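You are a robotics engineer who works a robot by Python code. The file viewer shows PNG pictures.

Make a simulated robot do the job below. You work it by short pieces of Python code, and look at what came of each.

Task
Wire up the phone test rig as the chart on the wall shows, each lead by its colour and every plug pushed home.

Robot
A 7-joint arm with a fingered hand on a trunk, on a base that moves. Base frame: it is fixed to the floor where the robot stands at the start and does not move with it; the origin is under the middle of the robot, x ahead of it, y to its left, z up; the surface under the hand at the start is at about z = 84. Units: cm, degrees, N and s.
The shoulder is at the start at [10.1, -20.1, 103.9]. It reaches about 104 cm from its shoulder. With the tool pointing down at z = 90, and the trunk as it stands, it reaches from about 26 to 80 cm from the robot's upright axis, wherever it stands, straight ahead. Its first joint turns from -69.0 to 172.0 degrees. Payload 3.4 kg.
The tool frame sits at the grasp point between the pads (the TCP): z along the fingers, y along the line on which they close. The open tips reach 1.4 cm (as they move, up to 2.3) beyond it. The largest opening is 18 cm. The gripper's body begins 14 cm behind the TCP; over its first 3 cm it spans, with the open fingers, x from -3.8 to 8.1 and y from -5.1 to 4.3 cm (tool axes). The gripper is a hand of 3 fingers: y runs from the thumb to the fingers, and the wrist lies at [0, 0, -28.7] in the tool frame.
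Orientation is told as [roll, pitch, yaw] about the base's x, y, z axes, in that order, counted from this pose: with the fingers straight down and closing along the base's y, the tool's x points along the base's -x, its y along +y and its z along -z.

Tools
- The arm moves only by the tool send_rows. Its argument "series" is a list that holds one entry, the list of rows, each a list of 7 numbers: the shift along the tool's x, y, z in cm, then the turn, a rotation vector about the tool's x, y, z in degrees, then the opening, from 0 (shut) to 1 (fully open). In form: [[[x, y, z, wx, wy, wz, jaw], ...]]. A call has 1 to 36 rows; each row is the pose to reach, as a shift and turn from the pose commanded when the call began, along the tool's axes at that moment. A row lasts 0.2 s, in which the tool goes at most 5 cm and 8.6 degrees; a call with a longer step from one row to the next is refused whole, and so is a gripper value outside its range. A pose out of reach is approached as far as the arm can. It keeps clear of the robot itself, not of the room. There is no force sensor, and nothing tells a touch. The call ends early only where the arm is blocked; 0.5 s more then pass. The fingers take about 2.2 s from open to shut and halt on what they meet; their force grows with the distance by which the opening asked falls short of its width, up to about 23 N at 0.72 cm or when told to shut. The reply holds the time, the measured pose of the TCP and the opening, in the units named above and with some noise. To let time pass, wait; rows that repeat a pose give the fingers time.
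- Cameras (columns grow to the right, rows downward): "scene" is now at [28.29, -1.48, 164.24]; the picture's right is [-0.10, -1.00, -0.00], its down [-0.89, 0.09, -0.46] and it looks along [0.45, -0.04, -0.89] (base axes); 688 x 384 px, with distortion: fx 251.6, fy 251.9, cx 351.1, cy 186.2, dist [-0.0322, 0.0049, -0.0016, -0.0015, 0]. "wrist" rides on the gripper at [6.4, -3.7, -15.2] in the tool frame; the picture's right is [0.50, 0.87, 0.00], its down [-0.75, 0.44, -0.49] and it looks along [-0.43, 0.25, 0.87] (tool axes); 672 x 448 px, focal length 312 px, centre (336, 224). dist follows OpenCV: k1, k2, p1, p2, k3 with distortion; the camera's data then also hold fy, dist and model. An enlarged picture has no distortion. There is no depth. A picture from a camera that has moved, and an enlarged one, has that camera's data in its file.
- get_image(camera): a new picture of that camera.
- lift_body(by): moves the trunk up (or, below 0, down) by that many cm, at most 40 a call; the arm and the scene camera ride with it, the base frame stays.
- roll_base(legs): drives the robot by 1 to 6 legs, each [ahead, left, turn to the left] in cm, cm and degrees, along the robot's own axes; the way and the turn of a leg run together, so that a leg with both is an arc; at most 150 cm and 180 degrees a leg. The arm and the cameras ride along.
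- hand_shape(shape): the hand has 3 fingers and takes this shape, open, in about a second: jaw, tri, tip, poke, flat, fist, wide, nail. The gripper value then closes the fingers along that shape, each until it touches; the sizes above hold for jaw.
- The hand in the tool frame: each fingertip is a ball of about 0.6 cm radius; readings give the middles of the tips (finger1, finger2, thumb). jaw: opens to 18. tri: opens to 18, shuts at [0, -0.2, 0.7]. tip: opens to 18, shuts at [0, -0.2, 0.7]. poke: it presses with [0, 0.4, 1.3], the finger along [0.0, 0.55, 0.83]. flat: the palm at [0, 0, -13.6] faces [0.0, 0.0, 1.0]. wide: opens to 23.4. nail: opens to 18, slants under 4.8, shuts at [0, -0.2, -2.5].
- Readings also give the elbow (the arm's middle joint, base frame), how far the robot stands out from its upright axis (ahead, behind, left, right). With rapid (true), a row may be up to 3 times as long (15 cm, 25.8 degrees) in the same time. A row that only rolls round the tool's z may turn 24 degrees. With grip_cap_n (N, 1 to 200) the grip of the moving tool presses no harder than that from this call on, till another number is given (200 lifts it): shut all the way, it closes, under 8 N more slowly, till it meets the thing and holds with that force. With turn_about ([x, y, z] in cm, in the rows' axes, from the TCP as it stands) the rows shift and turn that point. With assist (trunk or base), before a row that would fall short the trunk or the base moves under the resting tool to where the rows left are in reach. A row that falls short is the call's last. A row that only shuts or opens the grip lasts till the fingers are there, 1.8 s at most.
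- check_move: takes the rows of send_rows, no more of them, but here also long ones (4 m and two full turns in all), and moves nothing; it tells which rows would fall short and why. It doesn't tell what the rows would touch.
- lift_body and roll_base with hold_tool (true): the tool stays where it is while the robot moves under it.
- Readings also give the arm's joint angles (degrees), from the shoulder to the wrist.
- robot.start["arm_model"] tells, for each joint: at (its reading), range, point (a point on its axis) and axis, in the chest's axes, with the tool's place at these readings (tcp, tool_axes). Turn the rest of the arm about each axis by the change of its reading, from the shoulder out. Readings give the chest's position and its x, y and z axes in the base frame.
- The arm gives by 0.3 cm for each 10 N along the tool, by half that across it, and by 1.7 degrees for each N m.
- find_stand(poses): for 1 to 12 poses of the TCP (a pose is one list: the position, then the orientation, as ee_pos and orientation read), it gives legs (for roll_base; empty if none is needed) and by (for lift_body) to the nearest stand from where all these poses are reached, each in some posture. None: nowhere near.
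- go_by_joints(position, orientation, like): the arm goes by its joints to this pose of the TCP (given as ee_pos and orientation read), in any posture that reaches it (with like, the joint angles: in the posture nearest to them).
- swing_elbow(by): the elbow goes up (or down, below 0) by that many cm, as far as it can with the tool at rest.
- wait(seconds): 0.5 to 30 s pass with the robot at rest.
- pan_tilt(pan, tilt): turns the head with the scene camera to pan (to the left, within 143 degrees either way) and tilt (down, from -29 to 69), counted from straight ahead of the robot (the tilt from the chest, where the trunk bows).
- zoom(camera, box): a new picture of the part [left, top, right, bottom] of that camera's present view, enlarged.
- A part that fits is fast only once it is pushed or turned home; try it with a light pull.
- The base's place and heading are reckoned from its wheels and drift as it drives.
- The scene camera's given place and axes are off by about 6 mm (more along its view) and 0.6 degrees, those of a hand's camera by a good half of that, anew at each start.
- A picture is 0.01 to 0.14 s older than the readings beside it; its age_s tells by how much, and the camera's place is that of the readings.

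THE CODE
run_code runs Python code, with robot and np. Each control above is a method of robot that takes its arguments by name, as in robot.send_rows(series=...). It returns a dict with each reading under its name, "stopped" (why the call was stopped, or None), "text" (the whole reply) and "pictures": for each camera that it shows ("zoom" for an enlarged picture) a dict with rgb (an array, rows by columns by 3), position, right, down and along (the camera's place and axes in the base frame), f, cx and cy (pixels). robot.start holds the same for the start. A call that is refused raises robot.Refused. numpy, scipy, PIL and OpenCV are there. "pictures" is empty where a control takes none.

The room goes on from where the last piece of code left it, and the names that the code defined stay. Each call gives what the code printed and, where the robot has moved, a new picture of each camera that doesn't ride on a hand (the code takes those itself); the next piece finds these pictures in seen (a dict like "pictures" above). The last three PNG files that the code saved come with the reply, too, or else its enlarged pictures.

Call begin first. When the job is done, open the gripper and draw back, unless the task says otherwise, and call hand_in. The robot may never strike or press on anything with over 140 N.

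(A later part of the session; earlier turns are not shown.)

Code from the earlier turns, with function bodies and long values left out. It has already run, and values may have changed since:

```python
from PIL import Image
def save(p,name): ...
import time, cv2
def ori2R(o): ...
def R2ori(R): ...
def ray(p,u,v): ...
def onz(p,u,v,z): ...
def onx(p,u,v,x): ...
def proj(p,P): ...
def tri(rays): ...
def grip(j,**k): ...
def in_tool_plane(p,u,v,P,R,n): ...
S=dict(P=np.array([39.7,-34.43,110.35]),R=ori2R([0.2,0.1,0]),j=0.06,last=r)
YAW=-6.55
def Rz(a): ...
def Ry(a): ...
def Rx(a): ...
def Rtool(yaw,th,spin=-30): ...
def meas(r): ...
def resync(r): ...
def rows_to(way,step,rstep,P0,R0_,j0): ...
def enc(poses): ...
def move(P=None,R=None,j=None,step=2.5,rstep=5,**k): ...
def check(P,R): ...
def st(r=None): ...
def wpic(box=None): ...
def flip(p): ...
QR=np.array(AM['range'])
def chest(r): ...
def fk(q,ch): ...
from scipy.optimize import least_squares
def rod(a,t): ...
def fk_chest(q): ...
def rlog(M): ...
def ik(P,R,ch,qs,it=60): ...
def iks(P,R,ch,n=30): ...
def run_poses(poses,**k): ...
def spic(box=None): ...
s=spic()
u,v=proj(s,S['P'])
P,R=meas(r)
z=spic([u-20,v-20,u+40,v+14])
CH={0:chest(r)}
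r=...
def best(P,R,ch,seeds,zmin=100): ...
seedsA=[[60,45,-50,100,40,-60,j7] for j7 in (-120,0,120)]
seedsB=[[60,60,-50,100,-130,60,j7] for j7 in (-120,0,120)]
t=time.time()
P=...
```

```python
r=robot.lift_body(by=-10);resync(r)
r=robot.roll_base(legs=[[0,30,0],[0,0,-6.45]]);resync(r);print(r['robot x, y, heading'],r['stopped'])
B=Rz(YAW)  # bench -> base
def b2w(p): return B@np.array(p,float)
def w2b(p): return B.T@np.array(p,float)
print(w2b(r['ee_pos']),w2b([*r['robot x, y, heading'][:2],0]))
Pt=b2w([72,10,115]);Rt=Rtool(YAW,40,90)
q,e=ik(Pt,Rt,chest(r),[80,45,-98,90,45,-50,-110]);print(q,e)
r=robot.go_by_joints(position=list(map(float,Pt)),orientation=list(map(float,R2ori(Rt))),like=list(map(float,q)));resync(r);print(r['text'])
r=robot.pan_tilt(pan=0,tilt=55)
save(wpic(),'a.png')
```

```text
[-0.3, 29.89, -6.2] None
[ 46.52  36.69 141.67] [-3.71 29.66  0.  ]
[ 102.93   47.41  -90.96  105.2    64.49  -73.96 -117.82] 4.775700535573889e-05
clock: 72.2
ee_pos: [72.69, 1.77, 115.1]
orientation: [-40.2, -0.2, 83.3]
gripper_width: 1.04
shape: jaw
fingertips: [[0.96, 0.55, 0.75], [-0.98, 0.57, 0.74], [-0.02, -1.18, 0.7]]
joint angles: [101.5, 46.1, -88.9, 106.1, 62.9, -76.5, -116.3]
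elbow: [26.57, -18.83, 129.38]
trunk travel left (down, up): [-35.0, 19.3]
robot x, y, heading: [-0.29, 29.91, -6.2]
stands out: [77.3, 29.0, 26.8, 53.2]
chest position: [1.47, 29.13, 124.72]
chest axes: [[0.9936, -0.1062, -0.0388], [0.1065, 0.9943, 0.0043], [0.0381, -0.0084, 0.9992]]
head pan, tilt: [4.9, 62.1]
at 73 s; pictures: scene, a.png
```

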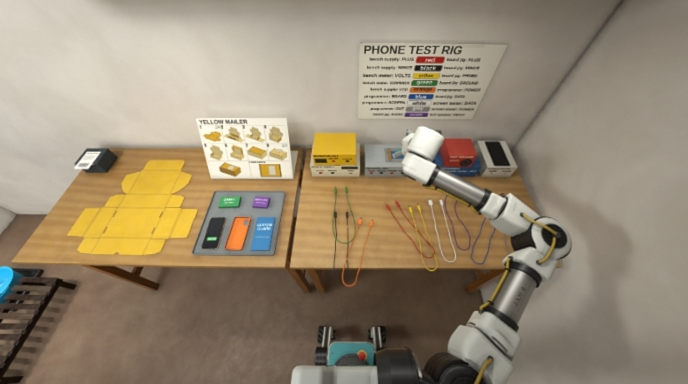

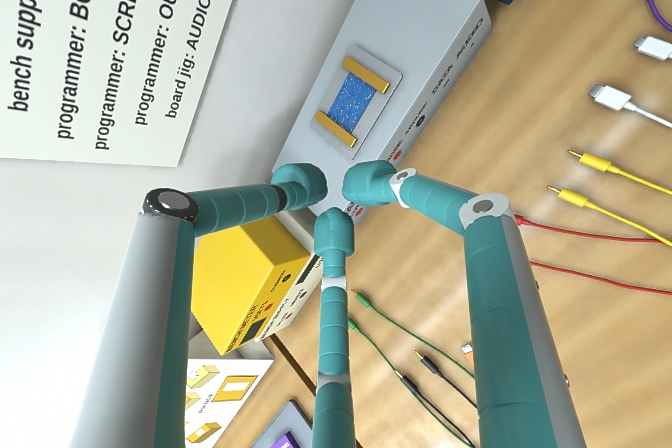

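```python
def shot(box=None):
    res=robot.get_image(camera='wrist') if box is None else robot.zoom(camera='wrist',box=[float(b) for b in box])
    p=res['pictures']['wrist' if box is None else 'zoom']
    return p
print(robot.get_image(camera='wrist').keys())
CAL=[]
poses=[((70,10,104),40,90),((70,25,102),35,60),((68,38,100),35,20),((68,40,100),40,-30),((68,25,98),40,-30),((68,10,98),40,-30),((68,-5,98),40,-30),
       ((68,-5,104),15,-70),((68,10,104),20,-110),((68,25,104),25,-140),((66,30,104),10,-80),((62,30,104),0,-30),((62,10,104),0,-30),((62,10,104),0,40)]
for p,th,sp in poses:
    r=move(b2w(p),Rtool(YAW,th,sp),step=3,rstep=7)
    if not S['ok']: break
    r=robot.wait(seconds=0.5);S['last']=r
    w=shot();CAL.append((w,r));st()
Image.fromarray(np.vstack([np.hstack([cv2.resize(CAL[min(i*5+j,len(CAL)-1)][0]['rgb'],None,fx=.45,fy=.45,interpolation=cv2.INTER_AREA) for j in range(5)]) for i in range(3)])).save('a.png')
```

```text
dict_keys(['stopped', 'text', 'taken', 'pictures'])
P [ 70.55   1.76 103.83] err [-0.13 -0.19 -0.17] rerr [0.01 0.1  0.15] w 1.04 elbow [25.14, -20.56, 123.81] q [91.2, 49.8, -92.7, 112.4, 50.7, -70.9, -109.6]
P [ 72.15  16.71 101.78] err [-0.24 -0.14 -0.22] rerr [-0.16  0.25  0.4 ] w 1.04 elbow [33.73, -10.42, 121.88] q [87.4, 29.7, -88.3, 103.2, 52.1, -81.2, -73.9]
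P [ 72.02  30.02 100.09] err [0.13 0.02 0.09] rerr [-0.06  0.1   0.18] w 1.04 elbow [37.93, 0.41, 117.42] q [81.5, 12.3, -83.6, 94.7, 45.3, -89.3, -29.7]
P [71.87 31.9  99.8 ] err [-0.25 -0.08 -0.2 ] rerr [-0.07  0.24  0.11] w 1.04 elbow [36.76, 3.12, 111.55] q [71.4, 7.9, -75.7, 94.1, 30.3, -94.0, 15.8]
P [70.44 17.08 97.78] err [ 0.03 -0.   -0.22] rerr [-0.01  0.18  0.27] w 1.04 elbow [31.48, -9.11, 109.55] q [66.1, 27.7, -71.5, 107.9, 31.3, -89.6, 10.4]
P [68.52  2.17 97.68] err [-0.18 -0.01 -0.32] rerr [-0.01  0.18  0.27] w 1.04 elbow [23.52, -19.11, 111.58] q [63.1, 46.8, -66.8, 114.2, 37.3, -80.0, 2.5]
P [ 66.9  -12.83  97.65] err [-0.09 -0.11 -0.35] rerr [-0.01  0.18  0.27] w 1.04 elbow [14.96, -25.19, 114.97] q [59.9, 62.6, -62.1, 111.4, 46.5, -66.6, -9.9]
P [ 67.08 -12.77 103.94] err [ 0.09 -0.05 -0.06] rerr [0.02 0.24 0.16] w 1.04 elbow [26.18, -19.2, 118.46] q [76.4, 45.9, -56.0, 87.5, 68.2, -99.7, 13.7]
P [ 68.64   2.19 103.91] err [-0.06  0.01 -0.09] rerr [-0.12  0.26  0.25] w 1.04 elbow [30.83, -13.56, 114.95] q [72.6, 34.7, -54.7, 97.4, 59.0, -102.9, 69.2]
P [ 70.5   17.06 103.86] err [ 0.09 -0.02 -0.14] rerr [0.03 0.26 0.31] w 1.04 elbow [35.33, -4.26, 112.8] q [71.3, 18.7, -57.1, 96.4, 47.2, -105.3, 108.8]
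P [ 68.84  22.21 103.87] err [-0.15 -0.07 -0.13] rerr [0.02 0.05 0.1 ] w 1.04 elbow [37.8, -0.8, 121.34] q [85.9, 14.0, -70.5, 81.9, 71.8, -102.7, 53.4]
P [ 64.92  22.69 103.89] err [-0.1  -0.04 -0.11] rerr [-0.16  0.12  0.35] w 1.04 elbow [37.87, -1.52, 125.39] q [92.9, 14.9, -78.0, 79.7, 88.3, -102.3, 4.8]
P [ 62.68   2.66 103.97] err [-0.06 -0.2  -0.03] rerr [-0.16  0.12  0.35] w 1.04 elbow [30.94, -14.59, 124.49] q [91.3, 36.9, -76.1, 89.1, 88.8, -103.6, -7.9]
P [ 62.77   2.85 103.97] err [ 0.03 -0.01 -0.03] rerr [ 0.14 -0.03  0.05] w 1.04 elbow [31.2, -14.58, 124.73] q [91.1, 36.9, -75.7, 89.0, 88.7, -103.7, -77.7]
at 107 s; pictures: scene, a.png
```

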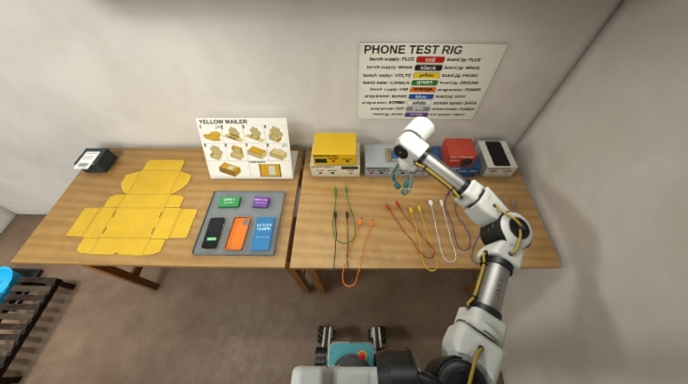

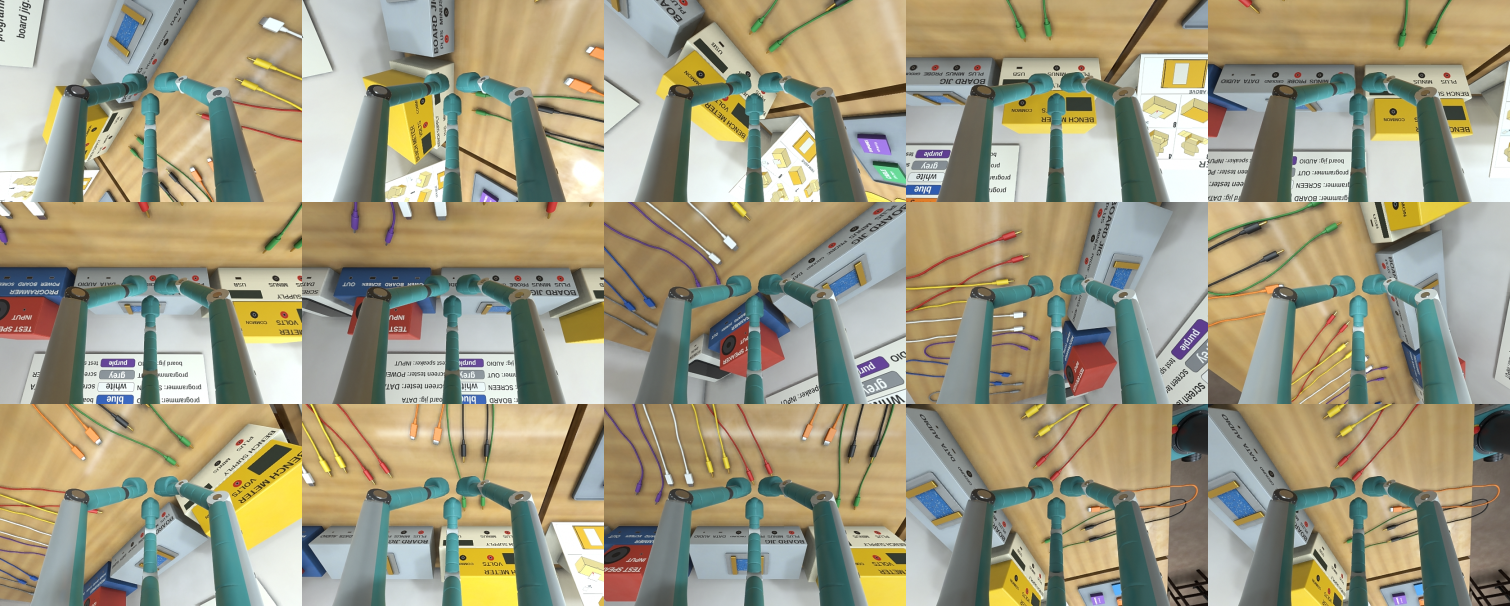

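```python
stack=np.array([c[0]['rgb'] for c in CAL]).astype(float)
fm=np.zeros((448,672),np.uint8)
cv2.fillPoly(fm,[np.array([(70,448),(132,205),(150,180),(270,175),(280,155),(395,150),(520,190),(595,448),(470,448),(462,235),(400,205),(362,215),(362,448),(305,448),(305,215),(200,245),(192,448)])],255)
FM=cv2.dilate(fm,np.ones((9,9),np.uint8))
sift=cv2.SIFT_create(contrastThreshold=0.02)
def feats(p):
    g=cv2.cvtColor(p['rgb'],cv2.COLOR_RGB2GRAY);g=cv2.resize(g,None,fx=2,fy=2,interpolation=cv2.INTER_CUBIC)
    k,d=sift.detectAndCompute(g,cv2.resize(255-FM,None,fx=2,fy=2,interpolation=cv2.INTER_NEAREST))
    return (np.array([x.pt for x in k])-0.25+0.5)/2-0.5,d
FE=[feats(c[0]) for c in CAL]
def camR(p): return np.array([p['right'],p['down'],p['along']]).T
def epi(ca,cb,xa,xb,f=312.5,c0=(335.5,223.5)):
    (oa,Ra),(ob,Rb)=ca,cb
    da=np.c_[(xa-c0)/f,np.ones(len(xa))]@Ra.T;db=np.c_[(xb-c0)/f,np.ones(len(xb))]@Rb.T
    b=ob-oa;na=np.cross(b,da);nb=np.cross(b,db)
    e=np.sum(na*db,1)
    return f*e/np.sqrt(np.sum((na@Rb)[:,:2]**2,1)+np.sum((nb@Ra)[:,:2]**2,1))
M=[];bf=cv2.BFMatcher()
for i in range(len(CAL)):
    for j in range(i+1,len(CAL)):
        m=[a for a,b in bf.knnMatch(FE[i][1],FE[j][1],k=2) if a.distance<0.7*b.distance]
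        if len(m)<8: continue
        xa=FE[i][0][[a.queryIdx for a in m]];xb=FE[j][0][[a.trainIdx for a in m]]
        e=epi((CAL[i][0]['position'],camR(CAL[i][0])),(CAL[j][0]['position'],camR(CAL[j][0])),xa,xb)
        k=np.abs(e)<10
        if k.sum()>=8: M.append((i,j,xa[k],xb[k]))
print(len(M),sum(len(m[2]) for m in M))
def cams(x,per):
    out=[]
    for i,(p,_) in enumerate(CAL):
        R=camR(p);o=p['position']+R@x[:3];R=R@rod_v(np.radians(x[3:6]))
        if per: o=o+x[9+6*i:12+6*i];R=rod_v(np.radians(x[12+6*i:15+6*i]))@R
        out.append((o,R))
    return out
def rod_v(v): return cv2.Rodrigues(np.array(v,float))[0]
def res(x,per):
    c=cams(x,per)
    e=np.concatenate([epi(c[i],c[j],xa,xb,312.5+x[6],(335.5+x[7],223.5+x[8])) for i,j,xa,xb in M])
    if per: e=np.r_[e,(x[9:].reshape(-1,6)/np.array([.05,.05,.05,.08,.08,.08])).ravel()*0.4]
    return np.r_[e,x[7:9]*0.5]
s1=least_squares(res,np.zeros(9),args=(False,),loss='soft_l1',f_scale=0.5);print(s1.x,np.median(np.abs(res(np.zeros(9),False))),np.median(np.abs(s1.fun)))
s2=least_squares(res,np.r_[s1.x,np.zeros(6*len(CAL))],args=(True,),loss='soft_l1',f_scale=0.5,max_nfev=30);print(s2.x[:9],np.median(np.abs(s2.fun)));print(s2.x[9:].reshape(-1,6))
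for p,r_ in CAL[:6]:
    P,R=meas(r_);print(R.T@(p['position']-P),R.T@p['along'])
```

```text
69 2715
[ 0.07 -0.    0.4   0.23  0.21 -0.2  -3.79  0.   -0.07] 1.133408314775595 0.6716835372556146
[ 0.02  0.06  0.53  0.26  0.18 -0.07 -4.65  0.03 -0.11] 0.2508909457430196
[[-0.09 -0.02 -0.03  0.08 -0.06  0.05]
 [ 0.03 -0.19 -0.    0.18  0.06 -0.03]
 [ 0.07  0.   -0.02  0.11 -0.29 -0.18]
 [ 0.05 -0.07 -0.08  0.03 -0.4   0.15]
 [-0.09 -0.06  0.07 -0.1  -0.08  0.04]
 [-0.01 -0.02  0.01 -0.15  0.13  0.06]
 [-0.05  0.    0.22 -0.04  0.15  0.06]
 [ 0.07 -0.15  0.29  0.17  0.15  0.25]
 [-0.03  0.12 -0.04 -0.09 -0.08  0.02]
 [ 0.1   0.05 -0.07  0.09  0.04 -0.06]
 [-0.11  0.03 -0.18  0.09 -0.56 -0.04]
 [ 0.19  0.08  0.13  0.04  0.34  0.01]
 [ 0.02  0.02  0.12 -0.01  0.05 -0.01]
 [-0.23  0.19 -0.18  0.   -0.47 -0.08]]
[  6.31  -3.7  -15.12] [-0.43  0.25  0.87]
[  6.28  -3.75 -15.11] [-0.43  0.25  0.87]
[  6.67  -3.65 -15.06] [-0.43  0.25  0.87]
[  6.41  -3.75 -14.9 ] [-0.43  0.25  0.87]
[  6.4   -3.7  -15.07] [-0.42  0.25  0.87]
[  6.38  -3.58 -15.21] [-0.43  0.24  0.87]
at 107 s; pictures: none, as the robot has not moved
```

```python
rs=[robot.wait(seconds=0.5) for i in range(10)]
ws=[wpic() for i in range(10)]
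print(np.array([r['ee_pos']+r['orientation']+r['joint angles'] for r in rs]))
np.set_printoptions(precision=3)
print(np.array([np.r_[w['position'],w['along'],w['right']] for w in ws]))
g=[cv2.cvtColor(w['rgb'],cv2.COLOR_RGB2GRAY).astype(np.float32)[:150] for w in ws]
print([np.round(cv2.phaseCorrelate(g[0],x)[0],2) for x in g])
print(np.array([r['chest position']+r['robot x, y, heading'] for r in rs]))
np.set_printoptions(precision=2)
```

```text
[[  62.77    2.85  103.98    0.1    -0.1    33.5    91.1    36.9   -75.7    89.     88.7  -103.7   -77.7 ]
 [  62.77    2.85  103.97    0.1    -0.1    33.5    91.1    36.9   -75.7    89.     88.7  -103.7   -77.7 ]
 [  62.77    2.85  103.97    0.1    -0.1    33.5    91.1    36.9   -75.7    89.     88.7  -103.7   -77.7 ]
 [  62.77    2.85  103.97    0.1    -0.1    33.5    91.1    36.9   -75.7    89.     88.7  -103.7   -77.7 ]
 [  62.77    2.85  103.97    0.1    -0.1    33.5    91.1    36.9   -75.7    89.     88.7  -103.7   -77.7 ]
 [  62.77    2.85  103.97    0.1    -0.1    33.5    91.1    36.9   -75.7    89.     88.7  -103.7   -77.7 ]
 [  62.77    2.85  103.97    0.1    -0.1    33.5    91.1    36.9   -75.7    89.     88.7  -103.7   -77.7 ]
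 [  62.77    2.85  103.97    0.1    -0.1    33.5    91.1    36.9   -75.7    89.     88.7  -103.7   -77.7 ]
 [  62.77    2.85  103.97    0.1    -0.1    33.5    91.1    36.9   -75.7    89.     88.7  -103.7   -77.7 ]
 [  62.77    2.85  103.97    0.1    -0.1    33.5    91.1    36.9   -75.7    89.     88.7  -103.7   -77.7 ]]
[[ 59.4    -3.92  119.1     0.221   0.442  -0.87   -0.893   0.449   0.001]
 [ 59.4    -3.92  119.1     0.221   0.442  -0.87   -0.893   0.449   0.001]
 [ 59.4    -3.92  119.1     0.221   0.442  -0.87   -0.893   0.449   0.001]
 [ 59.4    -3.92  119.1     0.221   0.442  -0.87   -0.893   0.449   0.001]
 [ 59.4    -3.92  119.1     0.221   0.442  -0.87   -0.893   0.449   0.001]
 [ 59.4    -3.92  119.1     0.221   0.442  -0.87   -0.893   0.449   0.001]
 [ 59.4    -3.92  119.1     0.221   0.442  -0.87   -0.893   0.449   0.001]
 [ 59.4    -3.92  119.1     0.221   0.442  -0.87   -0.893   0.449   0.001]
 [ 59.4    -3.92  119.1     0.221   0.442  -0.87   -0.893   0.449   0.001]
 [ 59.4    -3.92  119.1     0.221   0.442  -0.87   -0.893   0.449   0.001]]
[array([0.5, 0. ]), array([0.5, 0. ]), array([0.51, 0.  ]), array([ 0.5 , -0.01]), array([ 0.5, -0. ]), array([0.5 , 0.01]), array([0.5, 0. ]), array([ 0.5 , -0.01]), array([0.5 , 0.01]), array([0.51, 0.01])]
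[[  1.37  29.1  124.52  -0.3   29.9   -6.2 ]
 [  1.37  29.1  124.52  -0.3   29.9   -6.2 ]
 [  1.37  29.1  124.52  -0.3   29.9   -6.2 ]
 [  1.37  29.1  124.52  -0.3   29.9   -6.2 ]
 [  1.37  29.1  124.52  -0.3   29.9   -6.2 ]
 [  1.37  29.1  124.52  -0.3   29.9   -6.2 ]
 [  1.37  29.1  124.52  -0.3   29.9   -6.2 ]
 [  1.37  29.1  124.52  -0.3   29.9   -6.2 ]
 [  1.37  29.1  124.52  -0.3   29.9   -6.2 ]
 [  1.37  29.1  124.52  -0.3   29.9   -6.2 ]]
at 112 s; pictures: scene
```

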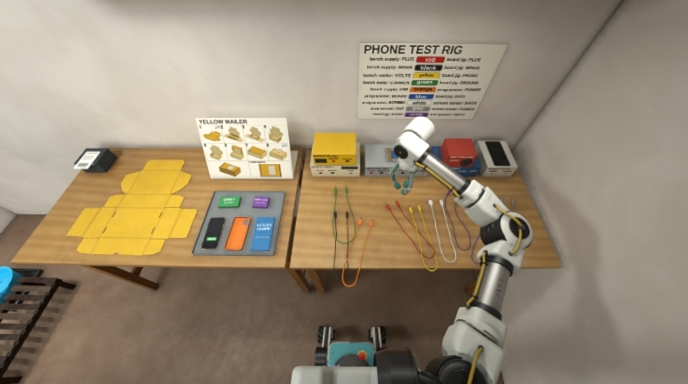

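```python
Ct=np.array([6.4,-3.7,-15.2]);
CRt=np.mean([meas(r_)[1].T@camR(p) for p,r_ in CAL],0);U,_,Vt=np.linalg.svd(CRt);CRt=U@Vt;print(CRt, np.mean([meas(r_)[1].T@(p['position']-meas(r_)[0]) for p,r_ in CAL],0))
src={'cmd':[(b2w(p),Rtool(YAW,th,sp)) for p,th,sp in poses],'read':[meas(r_) for _,r_ in CAL],'pic':[(p['position']-camR(p)@CRt.T@Ct,camR(p)@CRt.T) for p,_ in CAL],'fk':[fk(r_['joint angles'],chest(r_))[:2] for _,r_ in CAL]}
src['avg']=[((a[0]+b[0])/2,a[1]@rod_v(rlog(a[1].T@b[1])/2)) for a,b in zip(src['read'],src['pic'])]
def cams(x,per):
    out=[]
    for i,(P,R_) in enumerate(SRC):
        R=R_@CRt;o=P+R_@Ct+R@x[:3];R=R@rod_v(np.radians(x[3:6]))
        if per: o=o+x[9+6*i:12+6*i];R=rod_v(np.radians(x[12+6*i:15+6*i]))@R
        out.append((o,R))
    return out
FIT={}
for k,SRC in src.items():
    s1=least_squares(res,np.zeros(9),args=(False,),loss='soft_l1',f_scale=0.5);print(k,s1.x,np.median(np.abs(s1.fun)))
    s2=least_squares(res,np.r_[s1.x,np.zeros(6*len(CAL))],args=(True,),loss='soft_l1',f_scale=0.5,max_nfev=30);print('   ',s2.x[:9],np.median(np.abs(s2.fun)),s2.x[9:].reshape(-1,6).std(0));FIT[k]=s2.x
for k in ['read','pic']:
    d=np.array([np.r_[a[0]-b[0],np.degrees(rlog(a[1]@b[1].T))] for a,b in zip(src[k],src['cmd'])]);print(k,d.mean(0),d.std(0))
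d=np.array([np.r_[a[0]-b[0],np.degrees(rlog(a[1]@b[1].T))] for a,b in zip(src['pic'],src['read'])]);print(d.mean(0),d.std(0))
```

```text
[[ 0.5  -0.75 -0.43]
 [ 0.87  0.43  0.25]
 [-0.   -0.49  0.87]] [  6.42  -3.68 -15.11]
cmd [ 0.03  0.02  0.22  0.14  0.45 -0.36 -3.69  1.28 -0.48] 0.6292959025937663
    [ 0.05  0.03  0.51  0.22  0.28 -0.27 -4.55  0.05 -0.12] 0.25419917572062173 [0.14 0.1  0.13 0.11 0.3  0.15]
read [-0.04 -0.17  0.49  0.18  0.36 -0.15 -3.14  0.19 -1.35] 0.6394474637585948
    [ 0.04  0.03  0.55  0.27  0.23 -0.07 -4.61 -0.01 -0.17] 0.25484802370032106 [0.13 0.09 0.14 0.1  0.26 0.12]
pic [ 0.07 -0.    0.4   0.23  0.21 -0.2  -3.79  0.   -0.07] 0.6716826537614852
    [ 0.02  0.06  0.53  0.26  0.18 -0.07 -4.65  0.03 -0.11] 0.25088977417155955 [0.1  0.09 0.13 0.1  0.25 0.1 ]
fk [-0.02 -0.03  0.61  0.27  0.16 -0.31 -4.98 -0.84 -1.13] 0.7869880006936121
    [ 0.02  0.05  0.61  0.26  0.23 -0.18 -4.63  0.   -0.1 ] 0.25619075433459443 [0.1  0.09 0.14 0.08 0.27 0.11]
avg [-0.01 -0.12  0.39  0.17  0.25 -0.16 -2.87 -0.26 -0.82] 0.5034995839110239
    [ 0.03  0.03  0.55  0.26  0.21 -0.06 -4.64  0.01 -0.14] 0.25293283831385666 [0.11 0.08 0.12 0.1  0.25 0.1 ]
read [-0.06 -0.06 -0.14 -0.04  0.16  0.23] [0.12 0.07 0.11 0.09 0.08 0.1 ]
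pic [-0.03 -0.06 -0.23 -0.05  0.2   0.22] [0.07 0.07 0.11 0.08 0.12 0.11]
[ 0.03 -0.   -0.09 -0.01  0.04 -0.01] [0.09 0.08 0.1  0.06 0.08 0.08]
at 112 s; pictures: none, as the robot has not moved
```

```python
SRC=src['avg']
def und(x,k1,f,c0):
    n=(x-c0)/f;return c0+f*n*(1+k1*np.sum(n*n,1))[:,None]
def res2(x):
    k1=x[-1];asp=x[-2];x=x[:-2];c=cams(x,True);f=312.5+x[6];c0=np.array([335.5+x[7],223.5+x[8]])
    def U(p):
        p=und(p,k1,f,c0);p[:,1]=c0[1]+(p[:,1]-c0[1])*(1+asp);return p
    e=np.concatenate([epi(c[i],c[j],U(xa),U(xb),f,c0) for i,j,xa,xb in M])
    return np.r_[e,(x[9:].reshape(-1,6)/np.array([.05,.05,.05,.06,.06,.06])).ravel()*0.4,x[7:9]*0.1]
s3=least_squares(res2,np.r_[FIT['avg'],0,0],loss='soft_l1',f_scale=0.5,max_nfev=40)
np.set_printoptions(precision=3)
print(s3.x[:9],s3.x[-2:],np.median(np.abs(s3.fun)),s3.cost,s3.x[9:-2].reshape(-1,6).std(0));print(s3.x[9:-2].reshape(-1,6))
np.set_printoptions(precision=2)
```

```text
[ 0.032  0.034  0.539  0.264  0.203 -0.065 -4.453  0.048 -0.109] [-0.    -0.001] 0.2525066999080683 1277.0052554958506 [0.11  0.08  0.123 0.085 0.247 0.097]
[[-0.068 -0.    -0.029  0.067 -0.085  0.09 ]
 [ 0.099 -0.158  0.02   0.17   0.051 -0.041]
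 [ 0.004  0.003 -0.108  0.085 -0.238 -0.159]
 [ 0.127 -0.079 -0.187  0.041 -0.439  0.135]
 [-0.066 -0.062  0.036 -0.099 -0.037  0.049]
 [-0.007 -0.016  0.06  -0.132  0.134  0.033]
 [-0.056 -0.004  0.199 -0.04   0.142  0.025]
 [ 0.033 -0.192  0.212  0.112  0.257  0.21 ]
 [-0.036  0.054 -0.078 -0.126 -0.053  0.038]
 [ 0.089  0.022 -0.017  0.029  0.019 -0.109]
 [-0.088  0.068 -0.134  0.042 -0.45   0.012]
 [ 0.225  0.033  0.096  0.039  0.293 -0.012]
 [ 0.032  0.053  0.109  0.004  0.05  -0.022]
 [-0.25   0.087 -0.174  0.001 -0.5   -0.134]]
at 112 s; pictures: none, as the robot has not moved
```

```python
DC=np.array([0.03,0.03,0.54]);DR=rod_v(np.radians([0.26,0.2,-0.07]));FS=308/312.5
def corr(p,pose=None):
    q=dict(p);R=camR(p)
    if pose is None: o=p['position']+R@DC;R=R@DR
    else: o,R=pose
    q.update(position=o,right=R[:,0],down=R[:,1],along=R[:,2])
    # zoom pictures keep axes; scale f about principal point
    q['f']=p['f']*FS;q['cx']=p['cx']-0.5;q['cy']=p['cy']-0.5;return q
cs=cams(s3.x[:-2],True)
CV=[corr(CAL[i][0],cs[i]) for i in range(len(CAL))]
pts=[]
for i,j,xa,xb in M:
    if np.linalg.norm(cs[i][0]-cs[j][0])<10: continue
    for a,b in zip(xa,xb):
        P,e=tri([ray(CV[i],*a),ray(CV[j],*b)])
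        if max(e)<0.03: pts.append(w2b(P))
pts=np.array(pts)
import matplotlib;matplotlib.use('Agg');import matplotlib.pyplot as plt
fig,ax=plt.subplots(1,2,figsize=(14,6))
ax[0].plot(pts[:,0],pts[:,2],'.',ms=2);ax[0].set_xlim(50,105);ax[0].set_ylim(80,110);ax[0].grid()
k=(pts[:,0]>78)&(pts[:,0]<88)&(pts[:,2]>85);ax[1].scatter(-pts[k,1],pts[k,0],c=pts[k,2],s=5);ax[1].grid();plt.savefig('a.png',dpi=80)
k=(pts[:,0]<78)&(pts[:,2]<86)&(pts[:,2]>82);print(np.percentile(pts[k,2],[5,25,50,75,95]))
def ortho(p,O,ex,ey,w,h,s):
    # O: centre, ex: picture right, ey: picture down, w,h in cm, s px/cm
    W,H=int(w*s),int(h*s);X,Y=np.meshgrid((np.arange(W)-W/2)/s,(np.arange(H)-H/2)/s)
    Q=np.array(O)-p['position']+X[...,None]*np.array(ex)+Y[...,None]*np.array(ey)
    z=Q@p['along'];z[z<0.1]=0.1
    return cv2.remap(p['rgb'],(p['cx']+p['f']*(Q@p['right'])/z).astype(np.float32),(p['cy']+p['f']*(Q@p['down'])/z).astype(np.float32),cv2.INTER_CUBIC)
```

```text
Traceback (most recent call last):
  File "code20", line 19, in <module>
    import matplotlib;matplotlib.use('Agg');import matplotlib.pyplot as plt
    ^^^^^^^^^^^^^^^^^
ModuleNotFoundError: No module named 'matplotlib'
at 112 s; pictures: none, as the robot has not moved
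```

```python
k=(pts[:,0]<78)&(pts[:,2]<86)&(pts[:,2]>82);print(k.sum(),np.percentile(pts[k,2],[5,25,50,75,95]))
k=(pts[:,0]>78)&(pts[:,0]<88)&(pts[:,2]>85)
for v0 in range(-35,55,8):
    for z0,z1 in ((85,92),(92,105)):
        kk=k&(pts[:,1]>v0)&(pts[:,1]<=v0+8)&(pts[:,2]>z0)&(pts[:,2]<z1)
        if kk.sum()>3: print(v0,z0,kk.sum(),np.percentile(pts[kk,0],[25,50,75]))
def ortho(p,O,ex,ey,w,h,s):
    W,H=int(w*s),int(h*s);X,Y=np.meshgrid((np.arange(W)-W/2)/s,(np.arange(H)-H/2)/s)
    Q=np.array(O)-p['position']+X[...,None]*np.array(ex)+Y[...,None]*np.array(ey)
    z=Q@p['along'];z[z<0.1]=0.1
    return cv2.remap(p['rgb'],(p['cx']+p['f']*(Q@p['right'])/z).astype(np.float32),(p['cy']+p['f']*(Q@p['down'])/z).astype(np.float32),cv2.INTER_CUBIC)
def ticks(im,a0,b0,s,step=1,col=(255,0,255)):
    # picture right = decreasing a, down = decreasing b ; centre (a0,b0)
    im=im.copy();H,W=im.shape[:2]
    for a in np.arange(np.ceil((a0-W/2/s)/step)*step,a0+W/2/s,step):
        x=int(round(W/2-(a-a0)*s));cv2.line(im,(x,0),(x,7),col,1);cv2.putText(im,'%g'%a,(x+2,18),0,0.38,col,1)
        for b in np.arange(np.ceil((b0-H/2/s)/step)*step,b0+H/2/s,step):
            y=int(round(H/2-(b-b0)*s));cv2.circle(im,(x,y),1,col,-1)
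    for b in np.arange(np.ceil((b0-H/2/s)/step)*step,b0+H/2/s,step):
        y=int(round(H/2-(b-b0)*s));cv2.line(im,(0,y),(7,y),col,1);cv2.putText(im,'%g'%b,(9,y+4),0,0.38,col,1)
    return im
def front(p,u,v,z,w,h,s,step=1): return ticks(ortho(p,b2w([u,v,z]),b2w([0,-1,0]),[0,0,-1],w,h,s),v,z,s,step)
def top(p,u,v,z,w,h,s,step=1): return ticks(ortho(p,b2w([u,v,z]),b2w([0,-1,0]),b2w([-1,0,0]),w,h,s),v,u,s,step)
def out(im,n='a.png'): Image.fromarray(im).save(n)
out(np.vstack([front(CV[i],82.5,22,93,70,20,18,5) for i in (4,12)]))
```

```text
65 [83.67 84.07 84.36 84.62 85.16]
-27 85 22 [81.93 82.02 82.08]
-27 92 16 [82.02 82.1  82.2 ]
-19 92 37 [81.91 81.95 81.97]
-11 85 21 [81.96 82.   82.08]
-3 85 34 [81.9  81.92 81.97]
5 85 8 [81.83 81.9  82.02]
5 92 8 [85.57 86.56 87.26]
13 85 107 [81.75 81.84 81.93]
21 85 51 [81.69 81.75 81.95]
29 92 69 [81.63 81.7  81.73]
37 85 23 [81.62 81.69 81.72]
37 92 87 [81.68 81.71 81.73]
45 92 7 [81.43 81.45 81.46]
at 112 s; pictures: a.png
```

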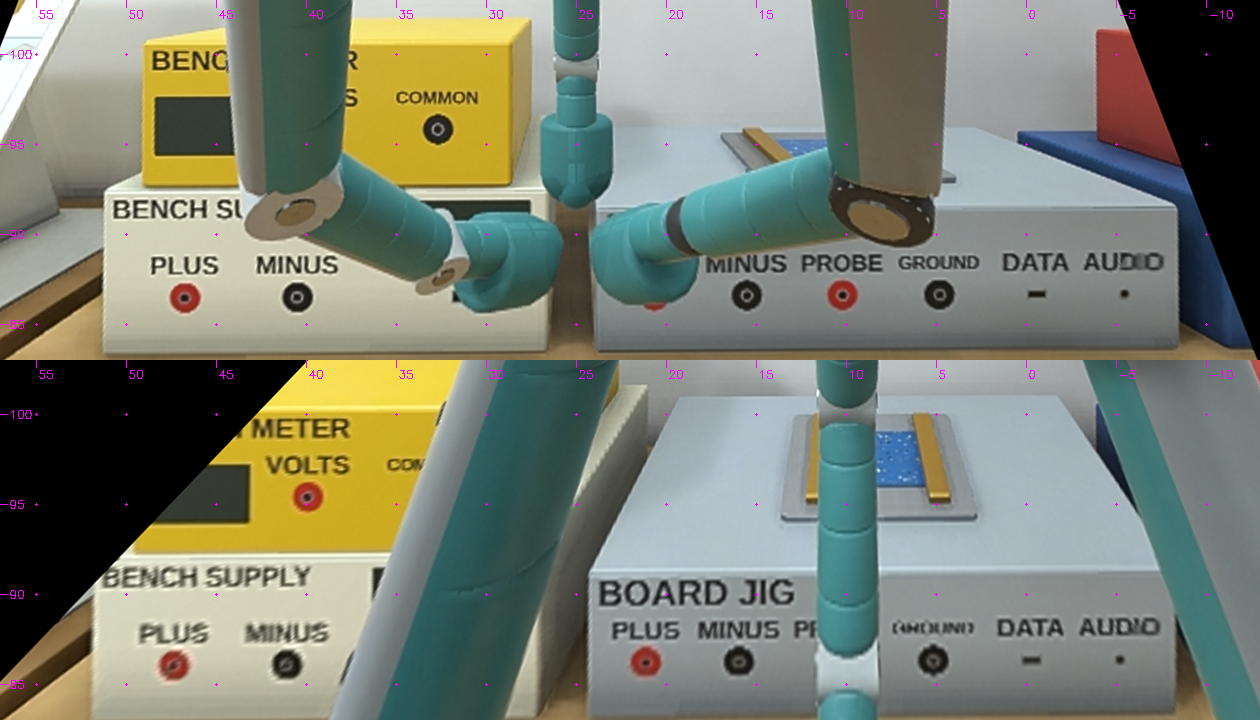

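```python
YAW=-6.22;B=Rz(YAW)
def look(Pw,size):
    """wrist zoom about world point Pw, covering ~size cm"""
    w=corr(wpic());u,v=proj(w,Pw);d=(np.array(Pw)-w['position'])@w['along']
    hh=max(size/2*w['f']/d*1.25,37);hw=hh*1.5
    hh=min(hh,223);hw=min(hw,335)
    u=np.clip(u,hw,672-hw);v=np.clip(v,hh,448-hh)
    return corr(wpic([u-hw,v-hh,u+hw,v+hh]))
r=move(b2w([72,6,96]),Rtool(YAW,0,-30));robot.wait(seconds=0.5);st()
w=corr(wpic())
out(top(w,62,5,84.5,60,26,20,2))
ims=[]
for (u,v) in [(64,11),(62,2),(65,-8)]:
    z=look(b2w([u,v,84.5]),9);ims.append(top(z,u,v,84.5,10,10,48,1))
out(np.hstack(ims),'b.png')
```

```text
P [72.06 -1.87 95.94] err [-0.17 -0.03 -0.06] rerr [-0.26  0.32  0.12] w 1.04 elbow [35.57, -7.2, 121.78] q [87.5, 24.4, -78.7, 56.3, 81.0, -95.8, -29.1]
at 116 s; pictures: scene, a.png, b.png
```

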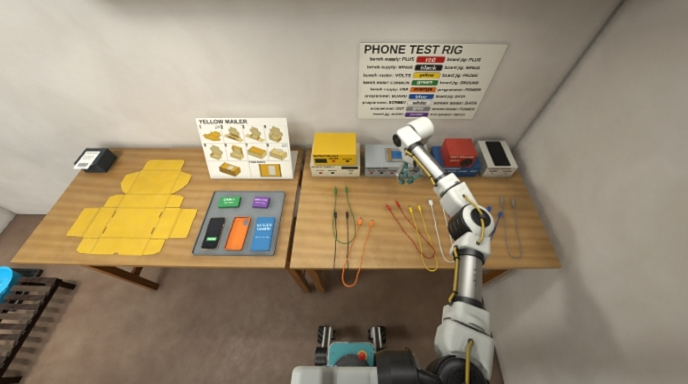

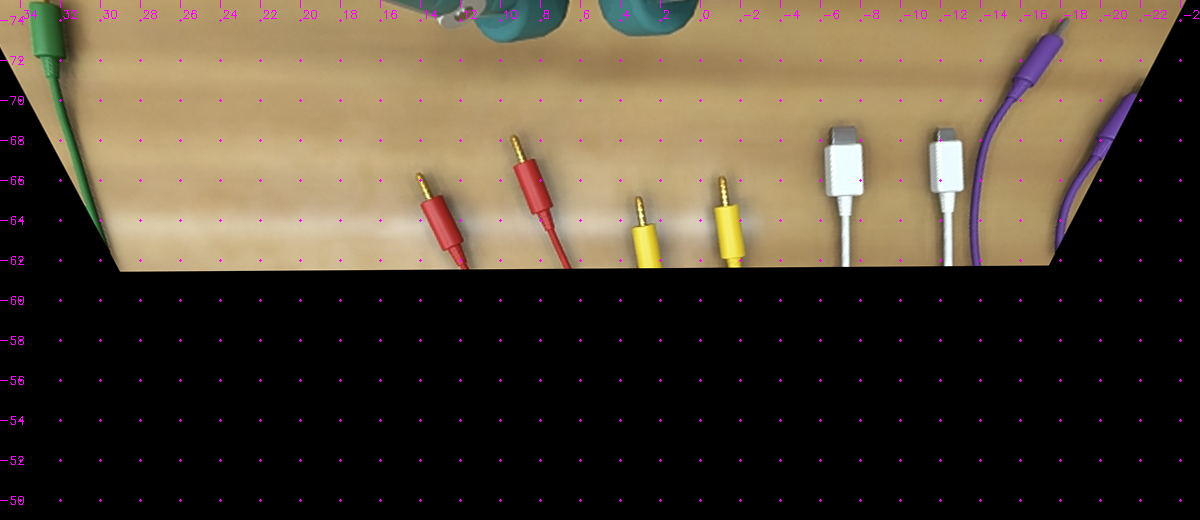

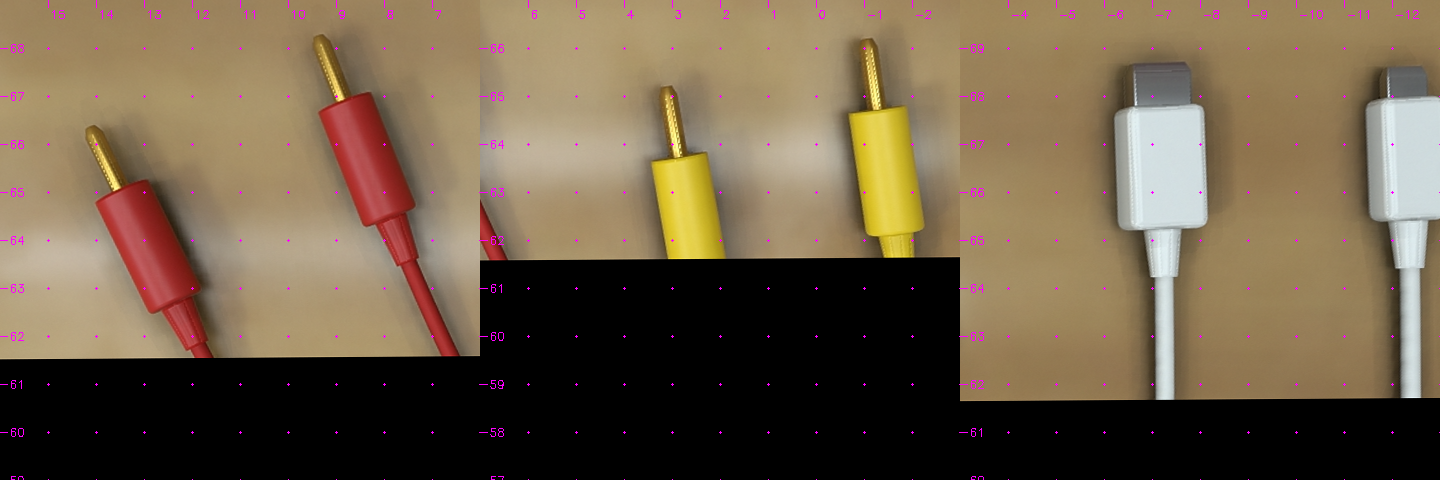

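```python
r=move(b2w([68,21,92]),Rtool(YAW,0,90),j=0.06,step=3,rstep=7);st()
r=move(b2w([68,21,87.2]),step=1.5)
for z in np.arange(87.0,85.1,-0.2):
    r=move(b2w([68,21,z]),step=1)
    P,R=meas(r);print(round(z,2),P[2],np.round(P[2]-z,2),r['fingertips'],r['stopped'])
    if P[2]-z>0.3 or not S['ok']: break
z=wpic([240,120,440,253]);save(z,'a.png')
s=spic();u,v=proj(s,S['P']);save(spic([u-30,v-20,u+30,v+14]),'b.png')
r=move(b2w([68,21,90]),step=1.5)
```

```text
P [69.87 13.46 91.85] err [-0.   -0.05 -0.15] rerr [-0.34  0.54  0.02] w 1.04 elbow [37.14, -3.38, 120.14] q [85.9, 18.3, -84.4, 68.5, 83.0, -91.7, -130.1]
87.0 86.92 -0.08 [[0.99, 0.61, 0.66], [-0.98, 0.57, 0.74], [-0.02, -1.18, 0.7]] None
86.8 86.7 -0.1 [[0.99, 0.61, 0.66], [-0.98, 0.57, 0.74], [-0.02, -1.18, 0.7]] None
86.6 86.51 -0.09 [[0.99, 0.61, 0.66], [-0.98, 0.57, 0.74], [-0.02, -1.18, 0.7]] None
86.4 86.23 -0.17 [[0.99, 0.61, 0.66], [-0.98, 0.57, 0.74], [-0.02, -1.18, 0.7]] None
86.2 86.09 -0.11 [[0.99, 0.61, 0.66], [-0.98, 0.57, 0.74], [-0.02, -1.18, 0.7]] None
86.0 86.07 0.07 [[0.99, 0.61, 0.66], [-0.98, 0.57, 0.74], [-0.02, -1.18, 0.7]] None
85.8 85.88 0.08 [[0.99, 0.61, 0.66], [-0.98, 0.57, 0.74], [-0.02, -1.18, 0.7]] None
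85.6 85.52 -0.08 [[0.99, 0.61, 0.66], [-0.98, 0.57, 0.74], [-0.02, -1.18, 0.7]] None
85.4 85.47 0.07 [[0.99, 0.61, 0.66], [-0.98, 0.57, 0.74], [-0.02, -1.18, 0.7]] None
85.2 85.45 0.25 [[0.99, 0.61, 0.66], [-0.98, 0.57, 0.74], [-0.02, -1.18, 0.7]] None
at 130 s; pictures: scene, a.png, b.png
```

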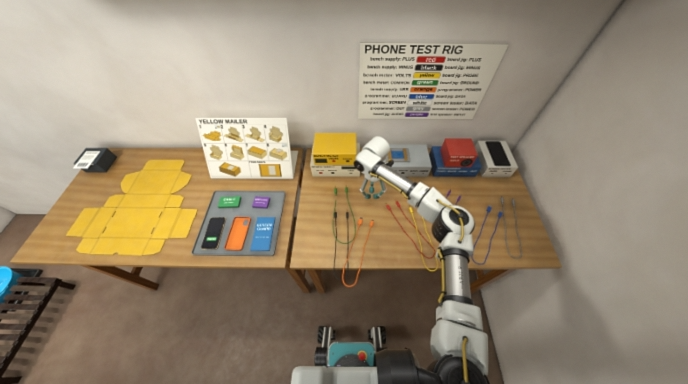

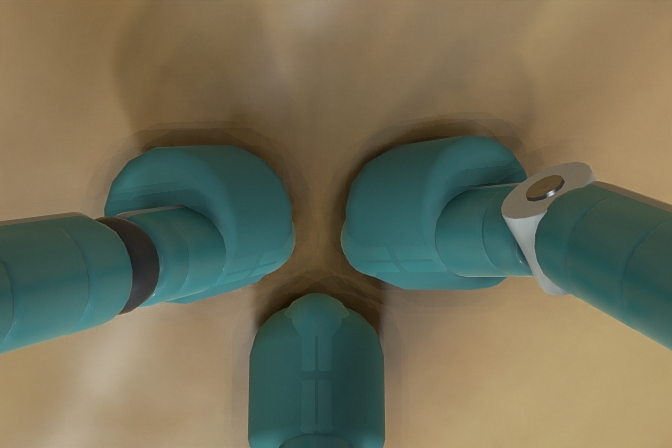

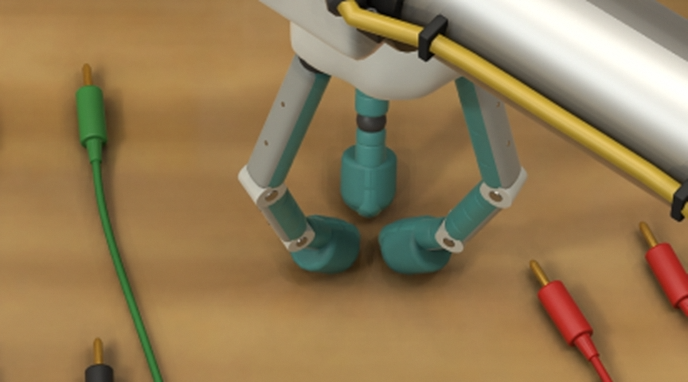

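```python
r=move(b2w([70,21,93]),Rtool(YAW,0,-30),step=3,rstep=7)
r=move(b2w([70,21,90]),Rtool(YAW,40,-30),step=3,rstep=5);st()
r=move(b2w([70,21,87.4]),step=1.5)
for z in np.arange(87.2,85.1,-0.15):
    r=move(b2w([70,21,z]),step=1)
    P,R=meas(r);print(round(z,2),P[2],np.round(P[2]-z,2),r['orientation'],r['fingertips'],r['stopped'])
    if P[2]-z>0.22 or not S['ok']: break
z=flip(wpic([240,120,440,253]));save(z,'a.png')
r=move(b2w([70,21,90]),step=1.5)
z=flip(wpic([240,120,440,253]));save(z,'b.png')
```

```text
P [71.79 13.16 89.97] err [-0.07 -0.13 -0.03] rerr [-0.32  0.34  0.11] w 1.11 elbow [29.84, -13.01, 112.1] q [71.0, 34.2, -87.8, 103.7, 31.6, -73.8, 17.5]
87.2 87.2 0.0 [22.2, -33.8, -42.9] [[1.05, 0.6, 0.63], [-0.98, 0.57, 0.74], [-0.02, -1.18, 0.7]] None
87.05 87.0 -0.05 [22.2, -33.8, -42.8] [[1.05, 0.6, 0.63], [-0.98, 0.57, 0.74], [-0.02, -1.18, 0.7]] None
86.9 86.86 -0.04 [22.2, -33.8, -42.8] [[1.05, 0.6, 0.63], [-0.98, 0.57, 0.74], [-0.02, -1.18, 0.7]] None
86.75 86.7 -0.05 [22.2, -33.8, -42.8] [[1.05, 0.6, 0.63], [-0.98, 0.57, 0.74], [-0.02, -1.18, 0.7]] None
86.6 86.59 -0.01 [22.2, -33.8, -42.8] [[1.05, 0.6, 0.63], [-0.98, 0.57, 0.74], [-0.02, -1.18, 0.7]] None
86.45 86.49 0.04 [22.2, -33.8, -42.8] [[1.05, 0.6, 0.63], [-0.98, 0.57, 0.74], [-0.02, -1.18, 0.7]] None
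86.3 86.3 0.0 [22.2, -33.8, -42.8] [[1.05, 0.6, 0.63], [-0.98, 0.57, 0.74], [-0.02, -1.18, 0.7]] None
86.15 86.13 -0.02 [22.2, -33.8, -42.8] [[1.05, 0.6, 0.63], [-0.98, 0.57, 0.74], [-0.02, -1.18, 0.7]] None
86.0 86.09 0.09 [22.2, -33.8, -42.8] [[1.05, 0.6, 0.63], [-0.98, 0.57, 0.74], [-0.02, -1.18, 0.7]] None
85.85 85.75 -0.1 [22.2, -33.8, -42.8] [[1.05, 0.6, 0.63], [-0.98, 0.57, 0.74], [-0.02, -1.18, 0.7]] None
85.7 85.66 -0.04 [22.2, -34.0, -42.9] [[1.05, 0.7, 0.65], [-0.98, 0.57, 0.74], [-0.02, -1.04, 0.7]] None
85.55 85.64 0.09 [22.3, -33.8, -42.9] [[1.05, 0.7, 0.65], [-0.98, 0.57, 0.74], [-0.02, -1.04, 0.7]] None
85.4 85.65 0.25 [22.3, -34.0, -42.9] [[1.05, 0.7, 0.65], [-0.98, 0.57, 0.74], [-0.02, -1.04, 0.7]] None
at 147 s; pictures: scene, a.png, b.png
```

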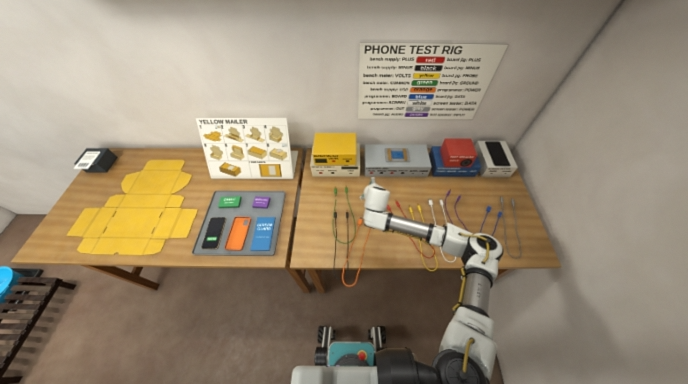

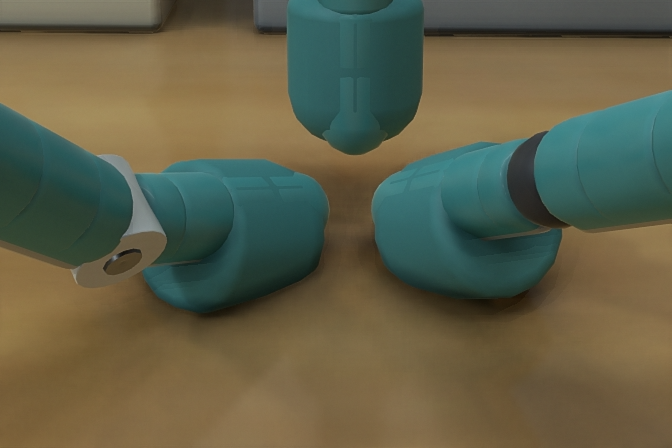

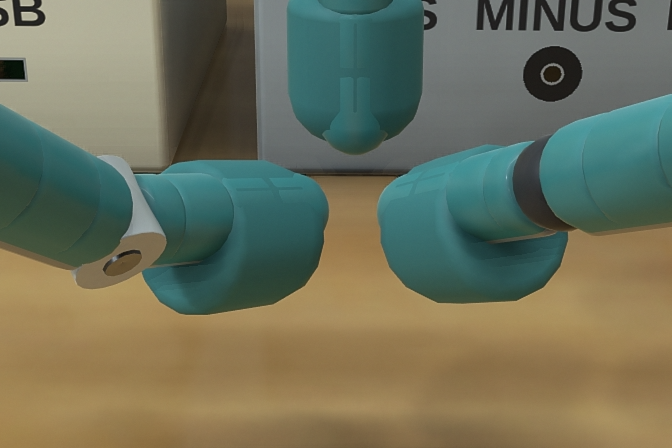

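```python
TH=50
def RT(yaw=0,th=None): return Rtool(YAW+yaw,TH if th is None else th,-30)
r=move(b2w([70,21,93]),RT(),j=0.35);st()
def superpic(n=3,rows=None):
    t=time.time();w=wpic();W,H=672,448;im=np.zeros((H*n,W*n,3),np.uint8)
    im[:]=cv2.resize(w['rgb'],None,fx=n,fy=n,interpolation=cv2.INTER_CUBIC)
    for i in range(n):
        if rows is not None and i not in rows: continue
        for j in range(n):
            z=wpic([j*W/n,i*H/n,(j+1)*W/n,(i+1)*H/n]);im[i*H:(i+1)*H,j*W:(j+1)*W]=z['rgb']
    q=dict(w);q['rgb']=im;q['f']=w['f']*n;q['cx']=w['cx']*n;q['cy']=w['cy']*n
    return q
t=time.time();sp=superpic(2);print(time.time()-t)
save(flip(sp),'a.png')
z=wpic([0,0,336,224]);print(z['f'],z['cx'],z['cy'],z['rgb'].shape)
```

```text
P [71.74 13.12 92.86] err [-0.12 -0.17 -0.14] rerr [-0.1   0.5   0.06] w 6.22 elbow [28.91, -14.22, 111.77] q [69.0, 36.4, -89.0, 108.2, 18.8, -73.3, 23.2]
3.2650606632232666
625.0 672.0 448.0 (448, 672, 3)
at 148 s; pictures: scene, a.png
```

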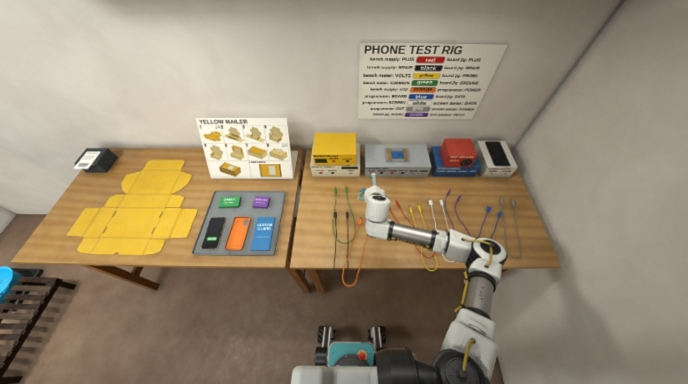

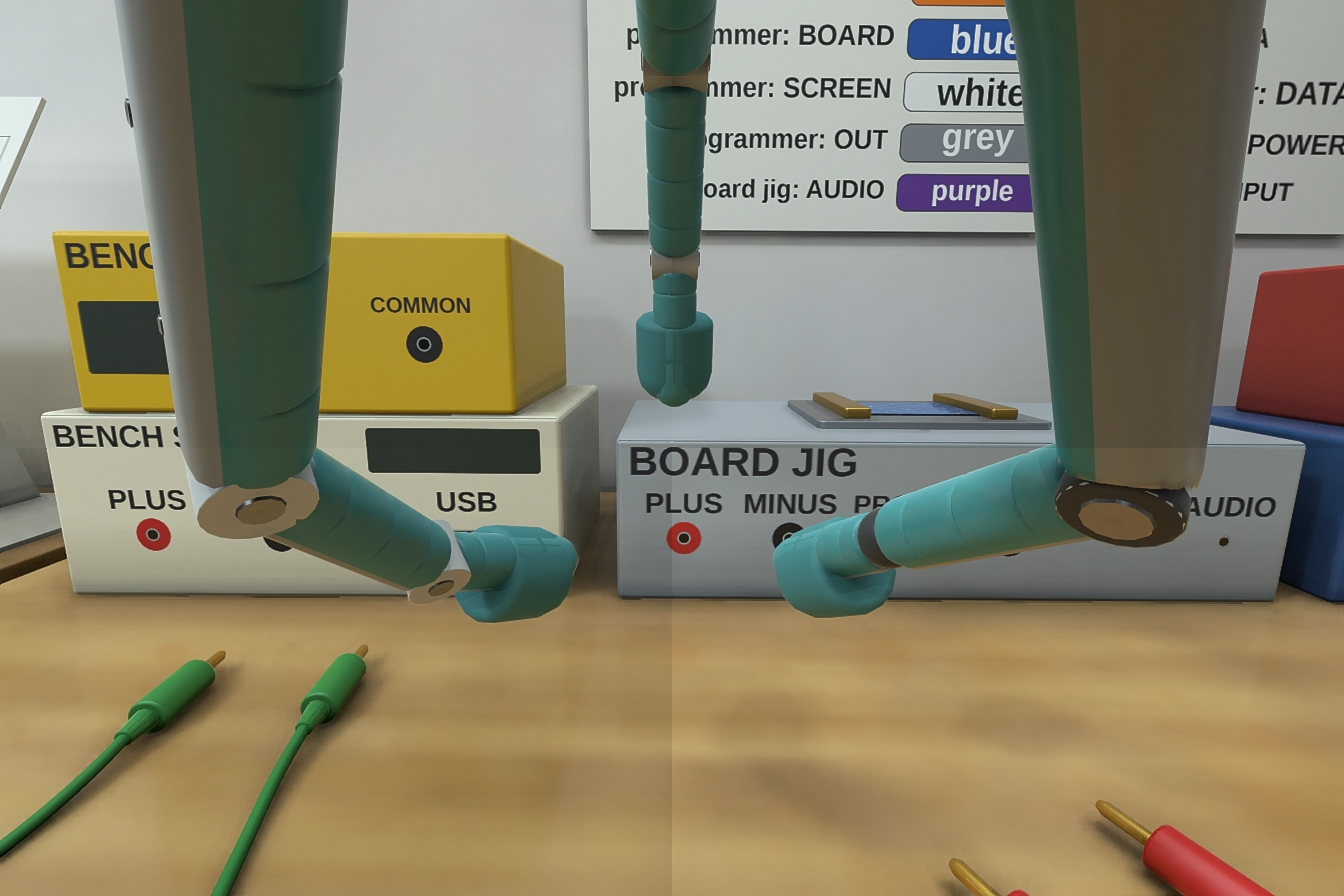

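```python
MV=[]
def mapview(u,v,z,yaw=0,th=None):
    r=move(b2w([u,v,z]),RT(yaw,th),step=3)
    if not S['ok']: return False
    r=robot.wait(seconds=0.5);S['last']=r
    MV.append((superpic(3,[0,1]),r));print((u,v,z),r['elbow'],r['joint angles']);return True
for a in [(73,30,98),(73,38,98),(73,45,98),(72,42,104),(72,32,105),(73,44,90.5),(73,35,90.5),(73,22,97),(73,14,97),(73,6,97),(73,-2,97),(73,-10,97),(73,-18,97),(73,-17,105)]:
    if not mapview(*a): break
ims=[front(corr(MV[i][0]),81.9,v,88.5,36,10,38,2) for i,v in ((1,38),(9,6),(12,-18))]
out(np.vstack(ims))
```

```text
(73, 30, 98) [34.42, -6.14, 113.36] [74.5, 22.9, -87.0, 99.1, 24.4, -78.8, 21.6]
(73, 38, 98) [37.08, 0.56, 113.5] [75.8, 12.3, -88.6, 91.5, 24.6, -81.0, 24.1]
(73, 45, 98) [38.16, 7.38, 114.13] [76.5, 2.3, -90.0, 81.8, 24.7, -80.6, 25.6]
(72, 42, 104) [38.35, 4.03, 116.31] [79.6, 6.8, -85.4, 90.2, 28.0, -86.5, 22.8]
(72, 32, 105) [35.88, -5.15, 116.35] [79.4, 20.5, -83.8, 101.7, 29.4, -85.3, 20.4]
(73, 44, 90.5) [36.81, 6.86, 109.64] [70.2, 2.9, -92.5, 78.4, 18.5, -75.6, 27.7]
(73, 35, 90.5) [34.79, -1.51, 109.57] [69.5, 15.6, -91.5, 89.7, 17.6, -74.6, 26.5]
(73, 22, 97) [30.83, -12.61, 113.61] [73.6, 33.7, -87.6, 104.5, 23.8, -73.4, 20.3]
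(73, 14, 97) [27.09, -17.73, 114.79] [73.1, 43.3, -86.6, 107.3, 25.4, -67.4, 16.6]
(73, 6, 97) [22.41, -21.51, 116.34] [72.6, 52.4, -86.0, 108.1, 27.6, -60.1, 12.3]
(73, -2, 97) [17.93, -24.46, 116.89] [71.5, 60.2, -84.3, 106.6, 31.5, -52.3, 6.0]
(73, -10, 97) [14.54, -26.29, 118.9] [73.7, 66.6, -86.0, 103.0, 37.8, -44.1, -1.3]
(73, -18, 97) [12.25, -27.49, 119.68] [74.3, 70.4, -85.6, 96.3, 47.5, -36.9, -13.3]
(73, -17, 105) [12.43, -27.17, 121.97] [83.3, 71.3, -84.6, 100.3, 55.2, -46.1, -17.6]
at 173 s; pictures: scene, a.png
```

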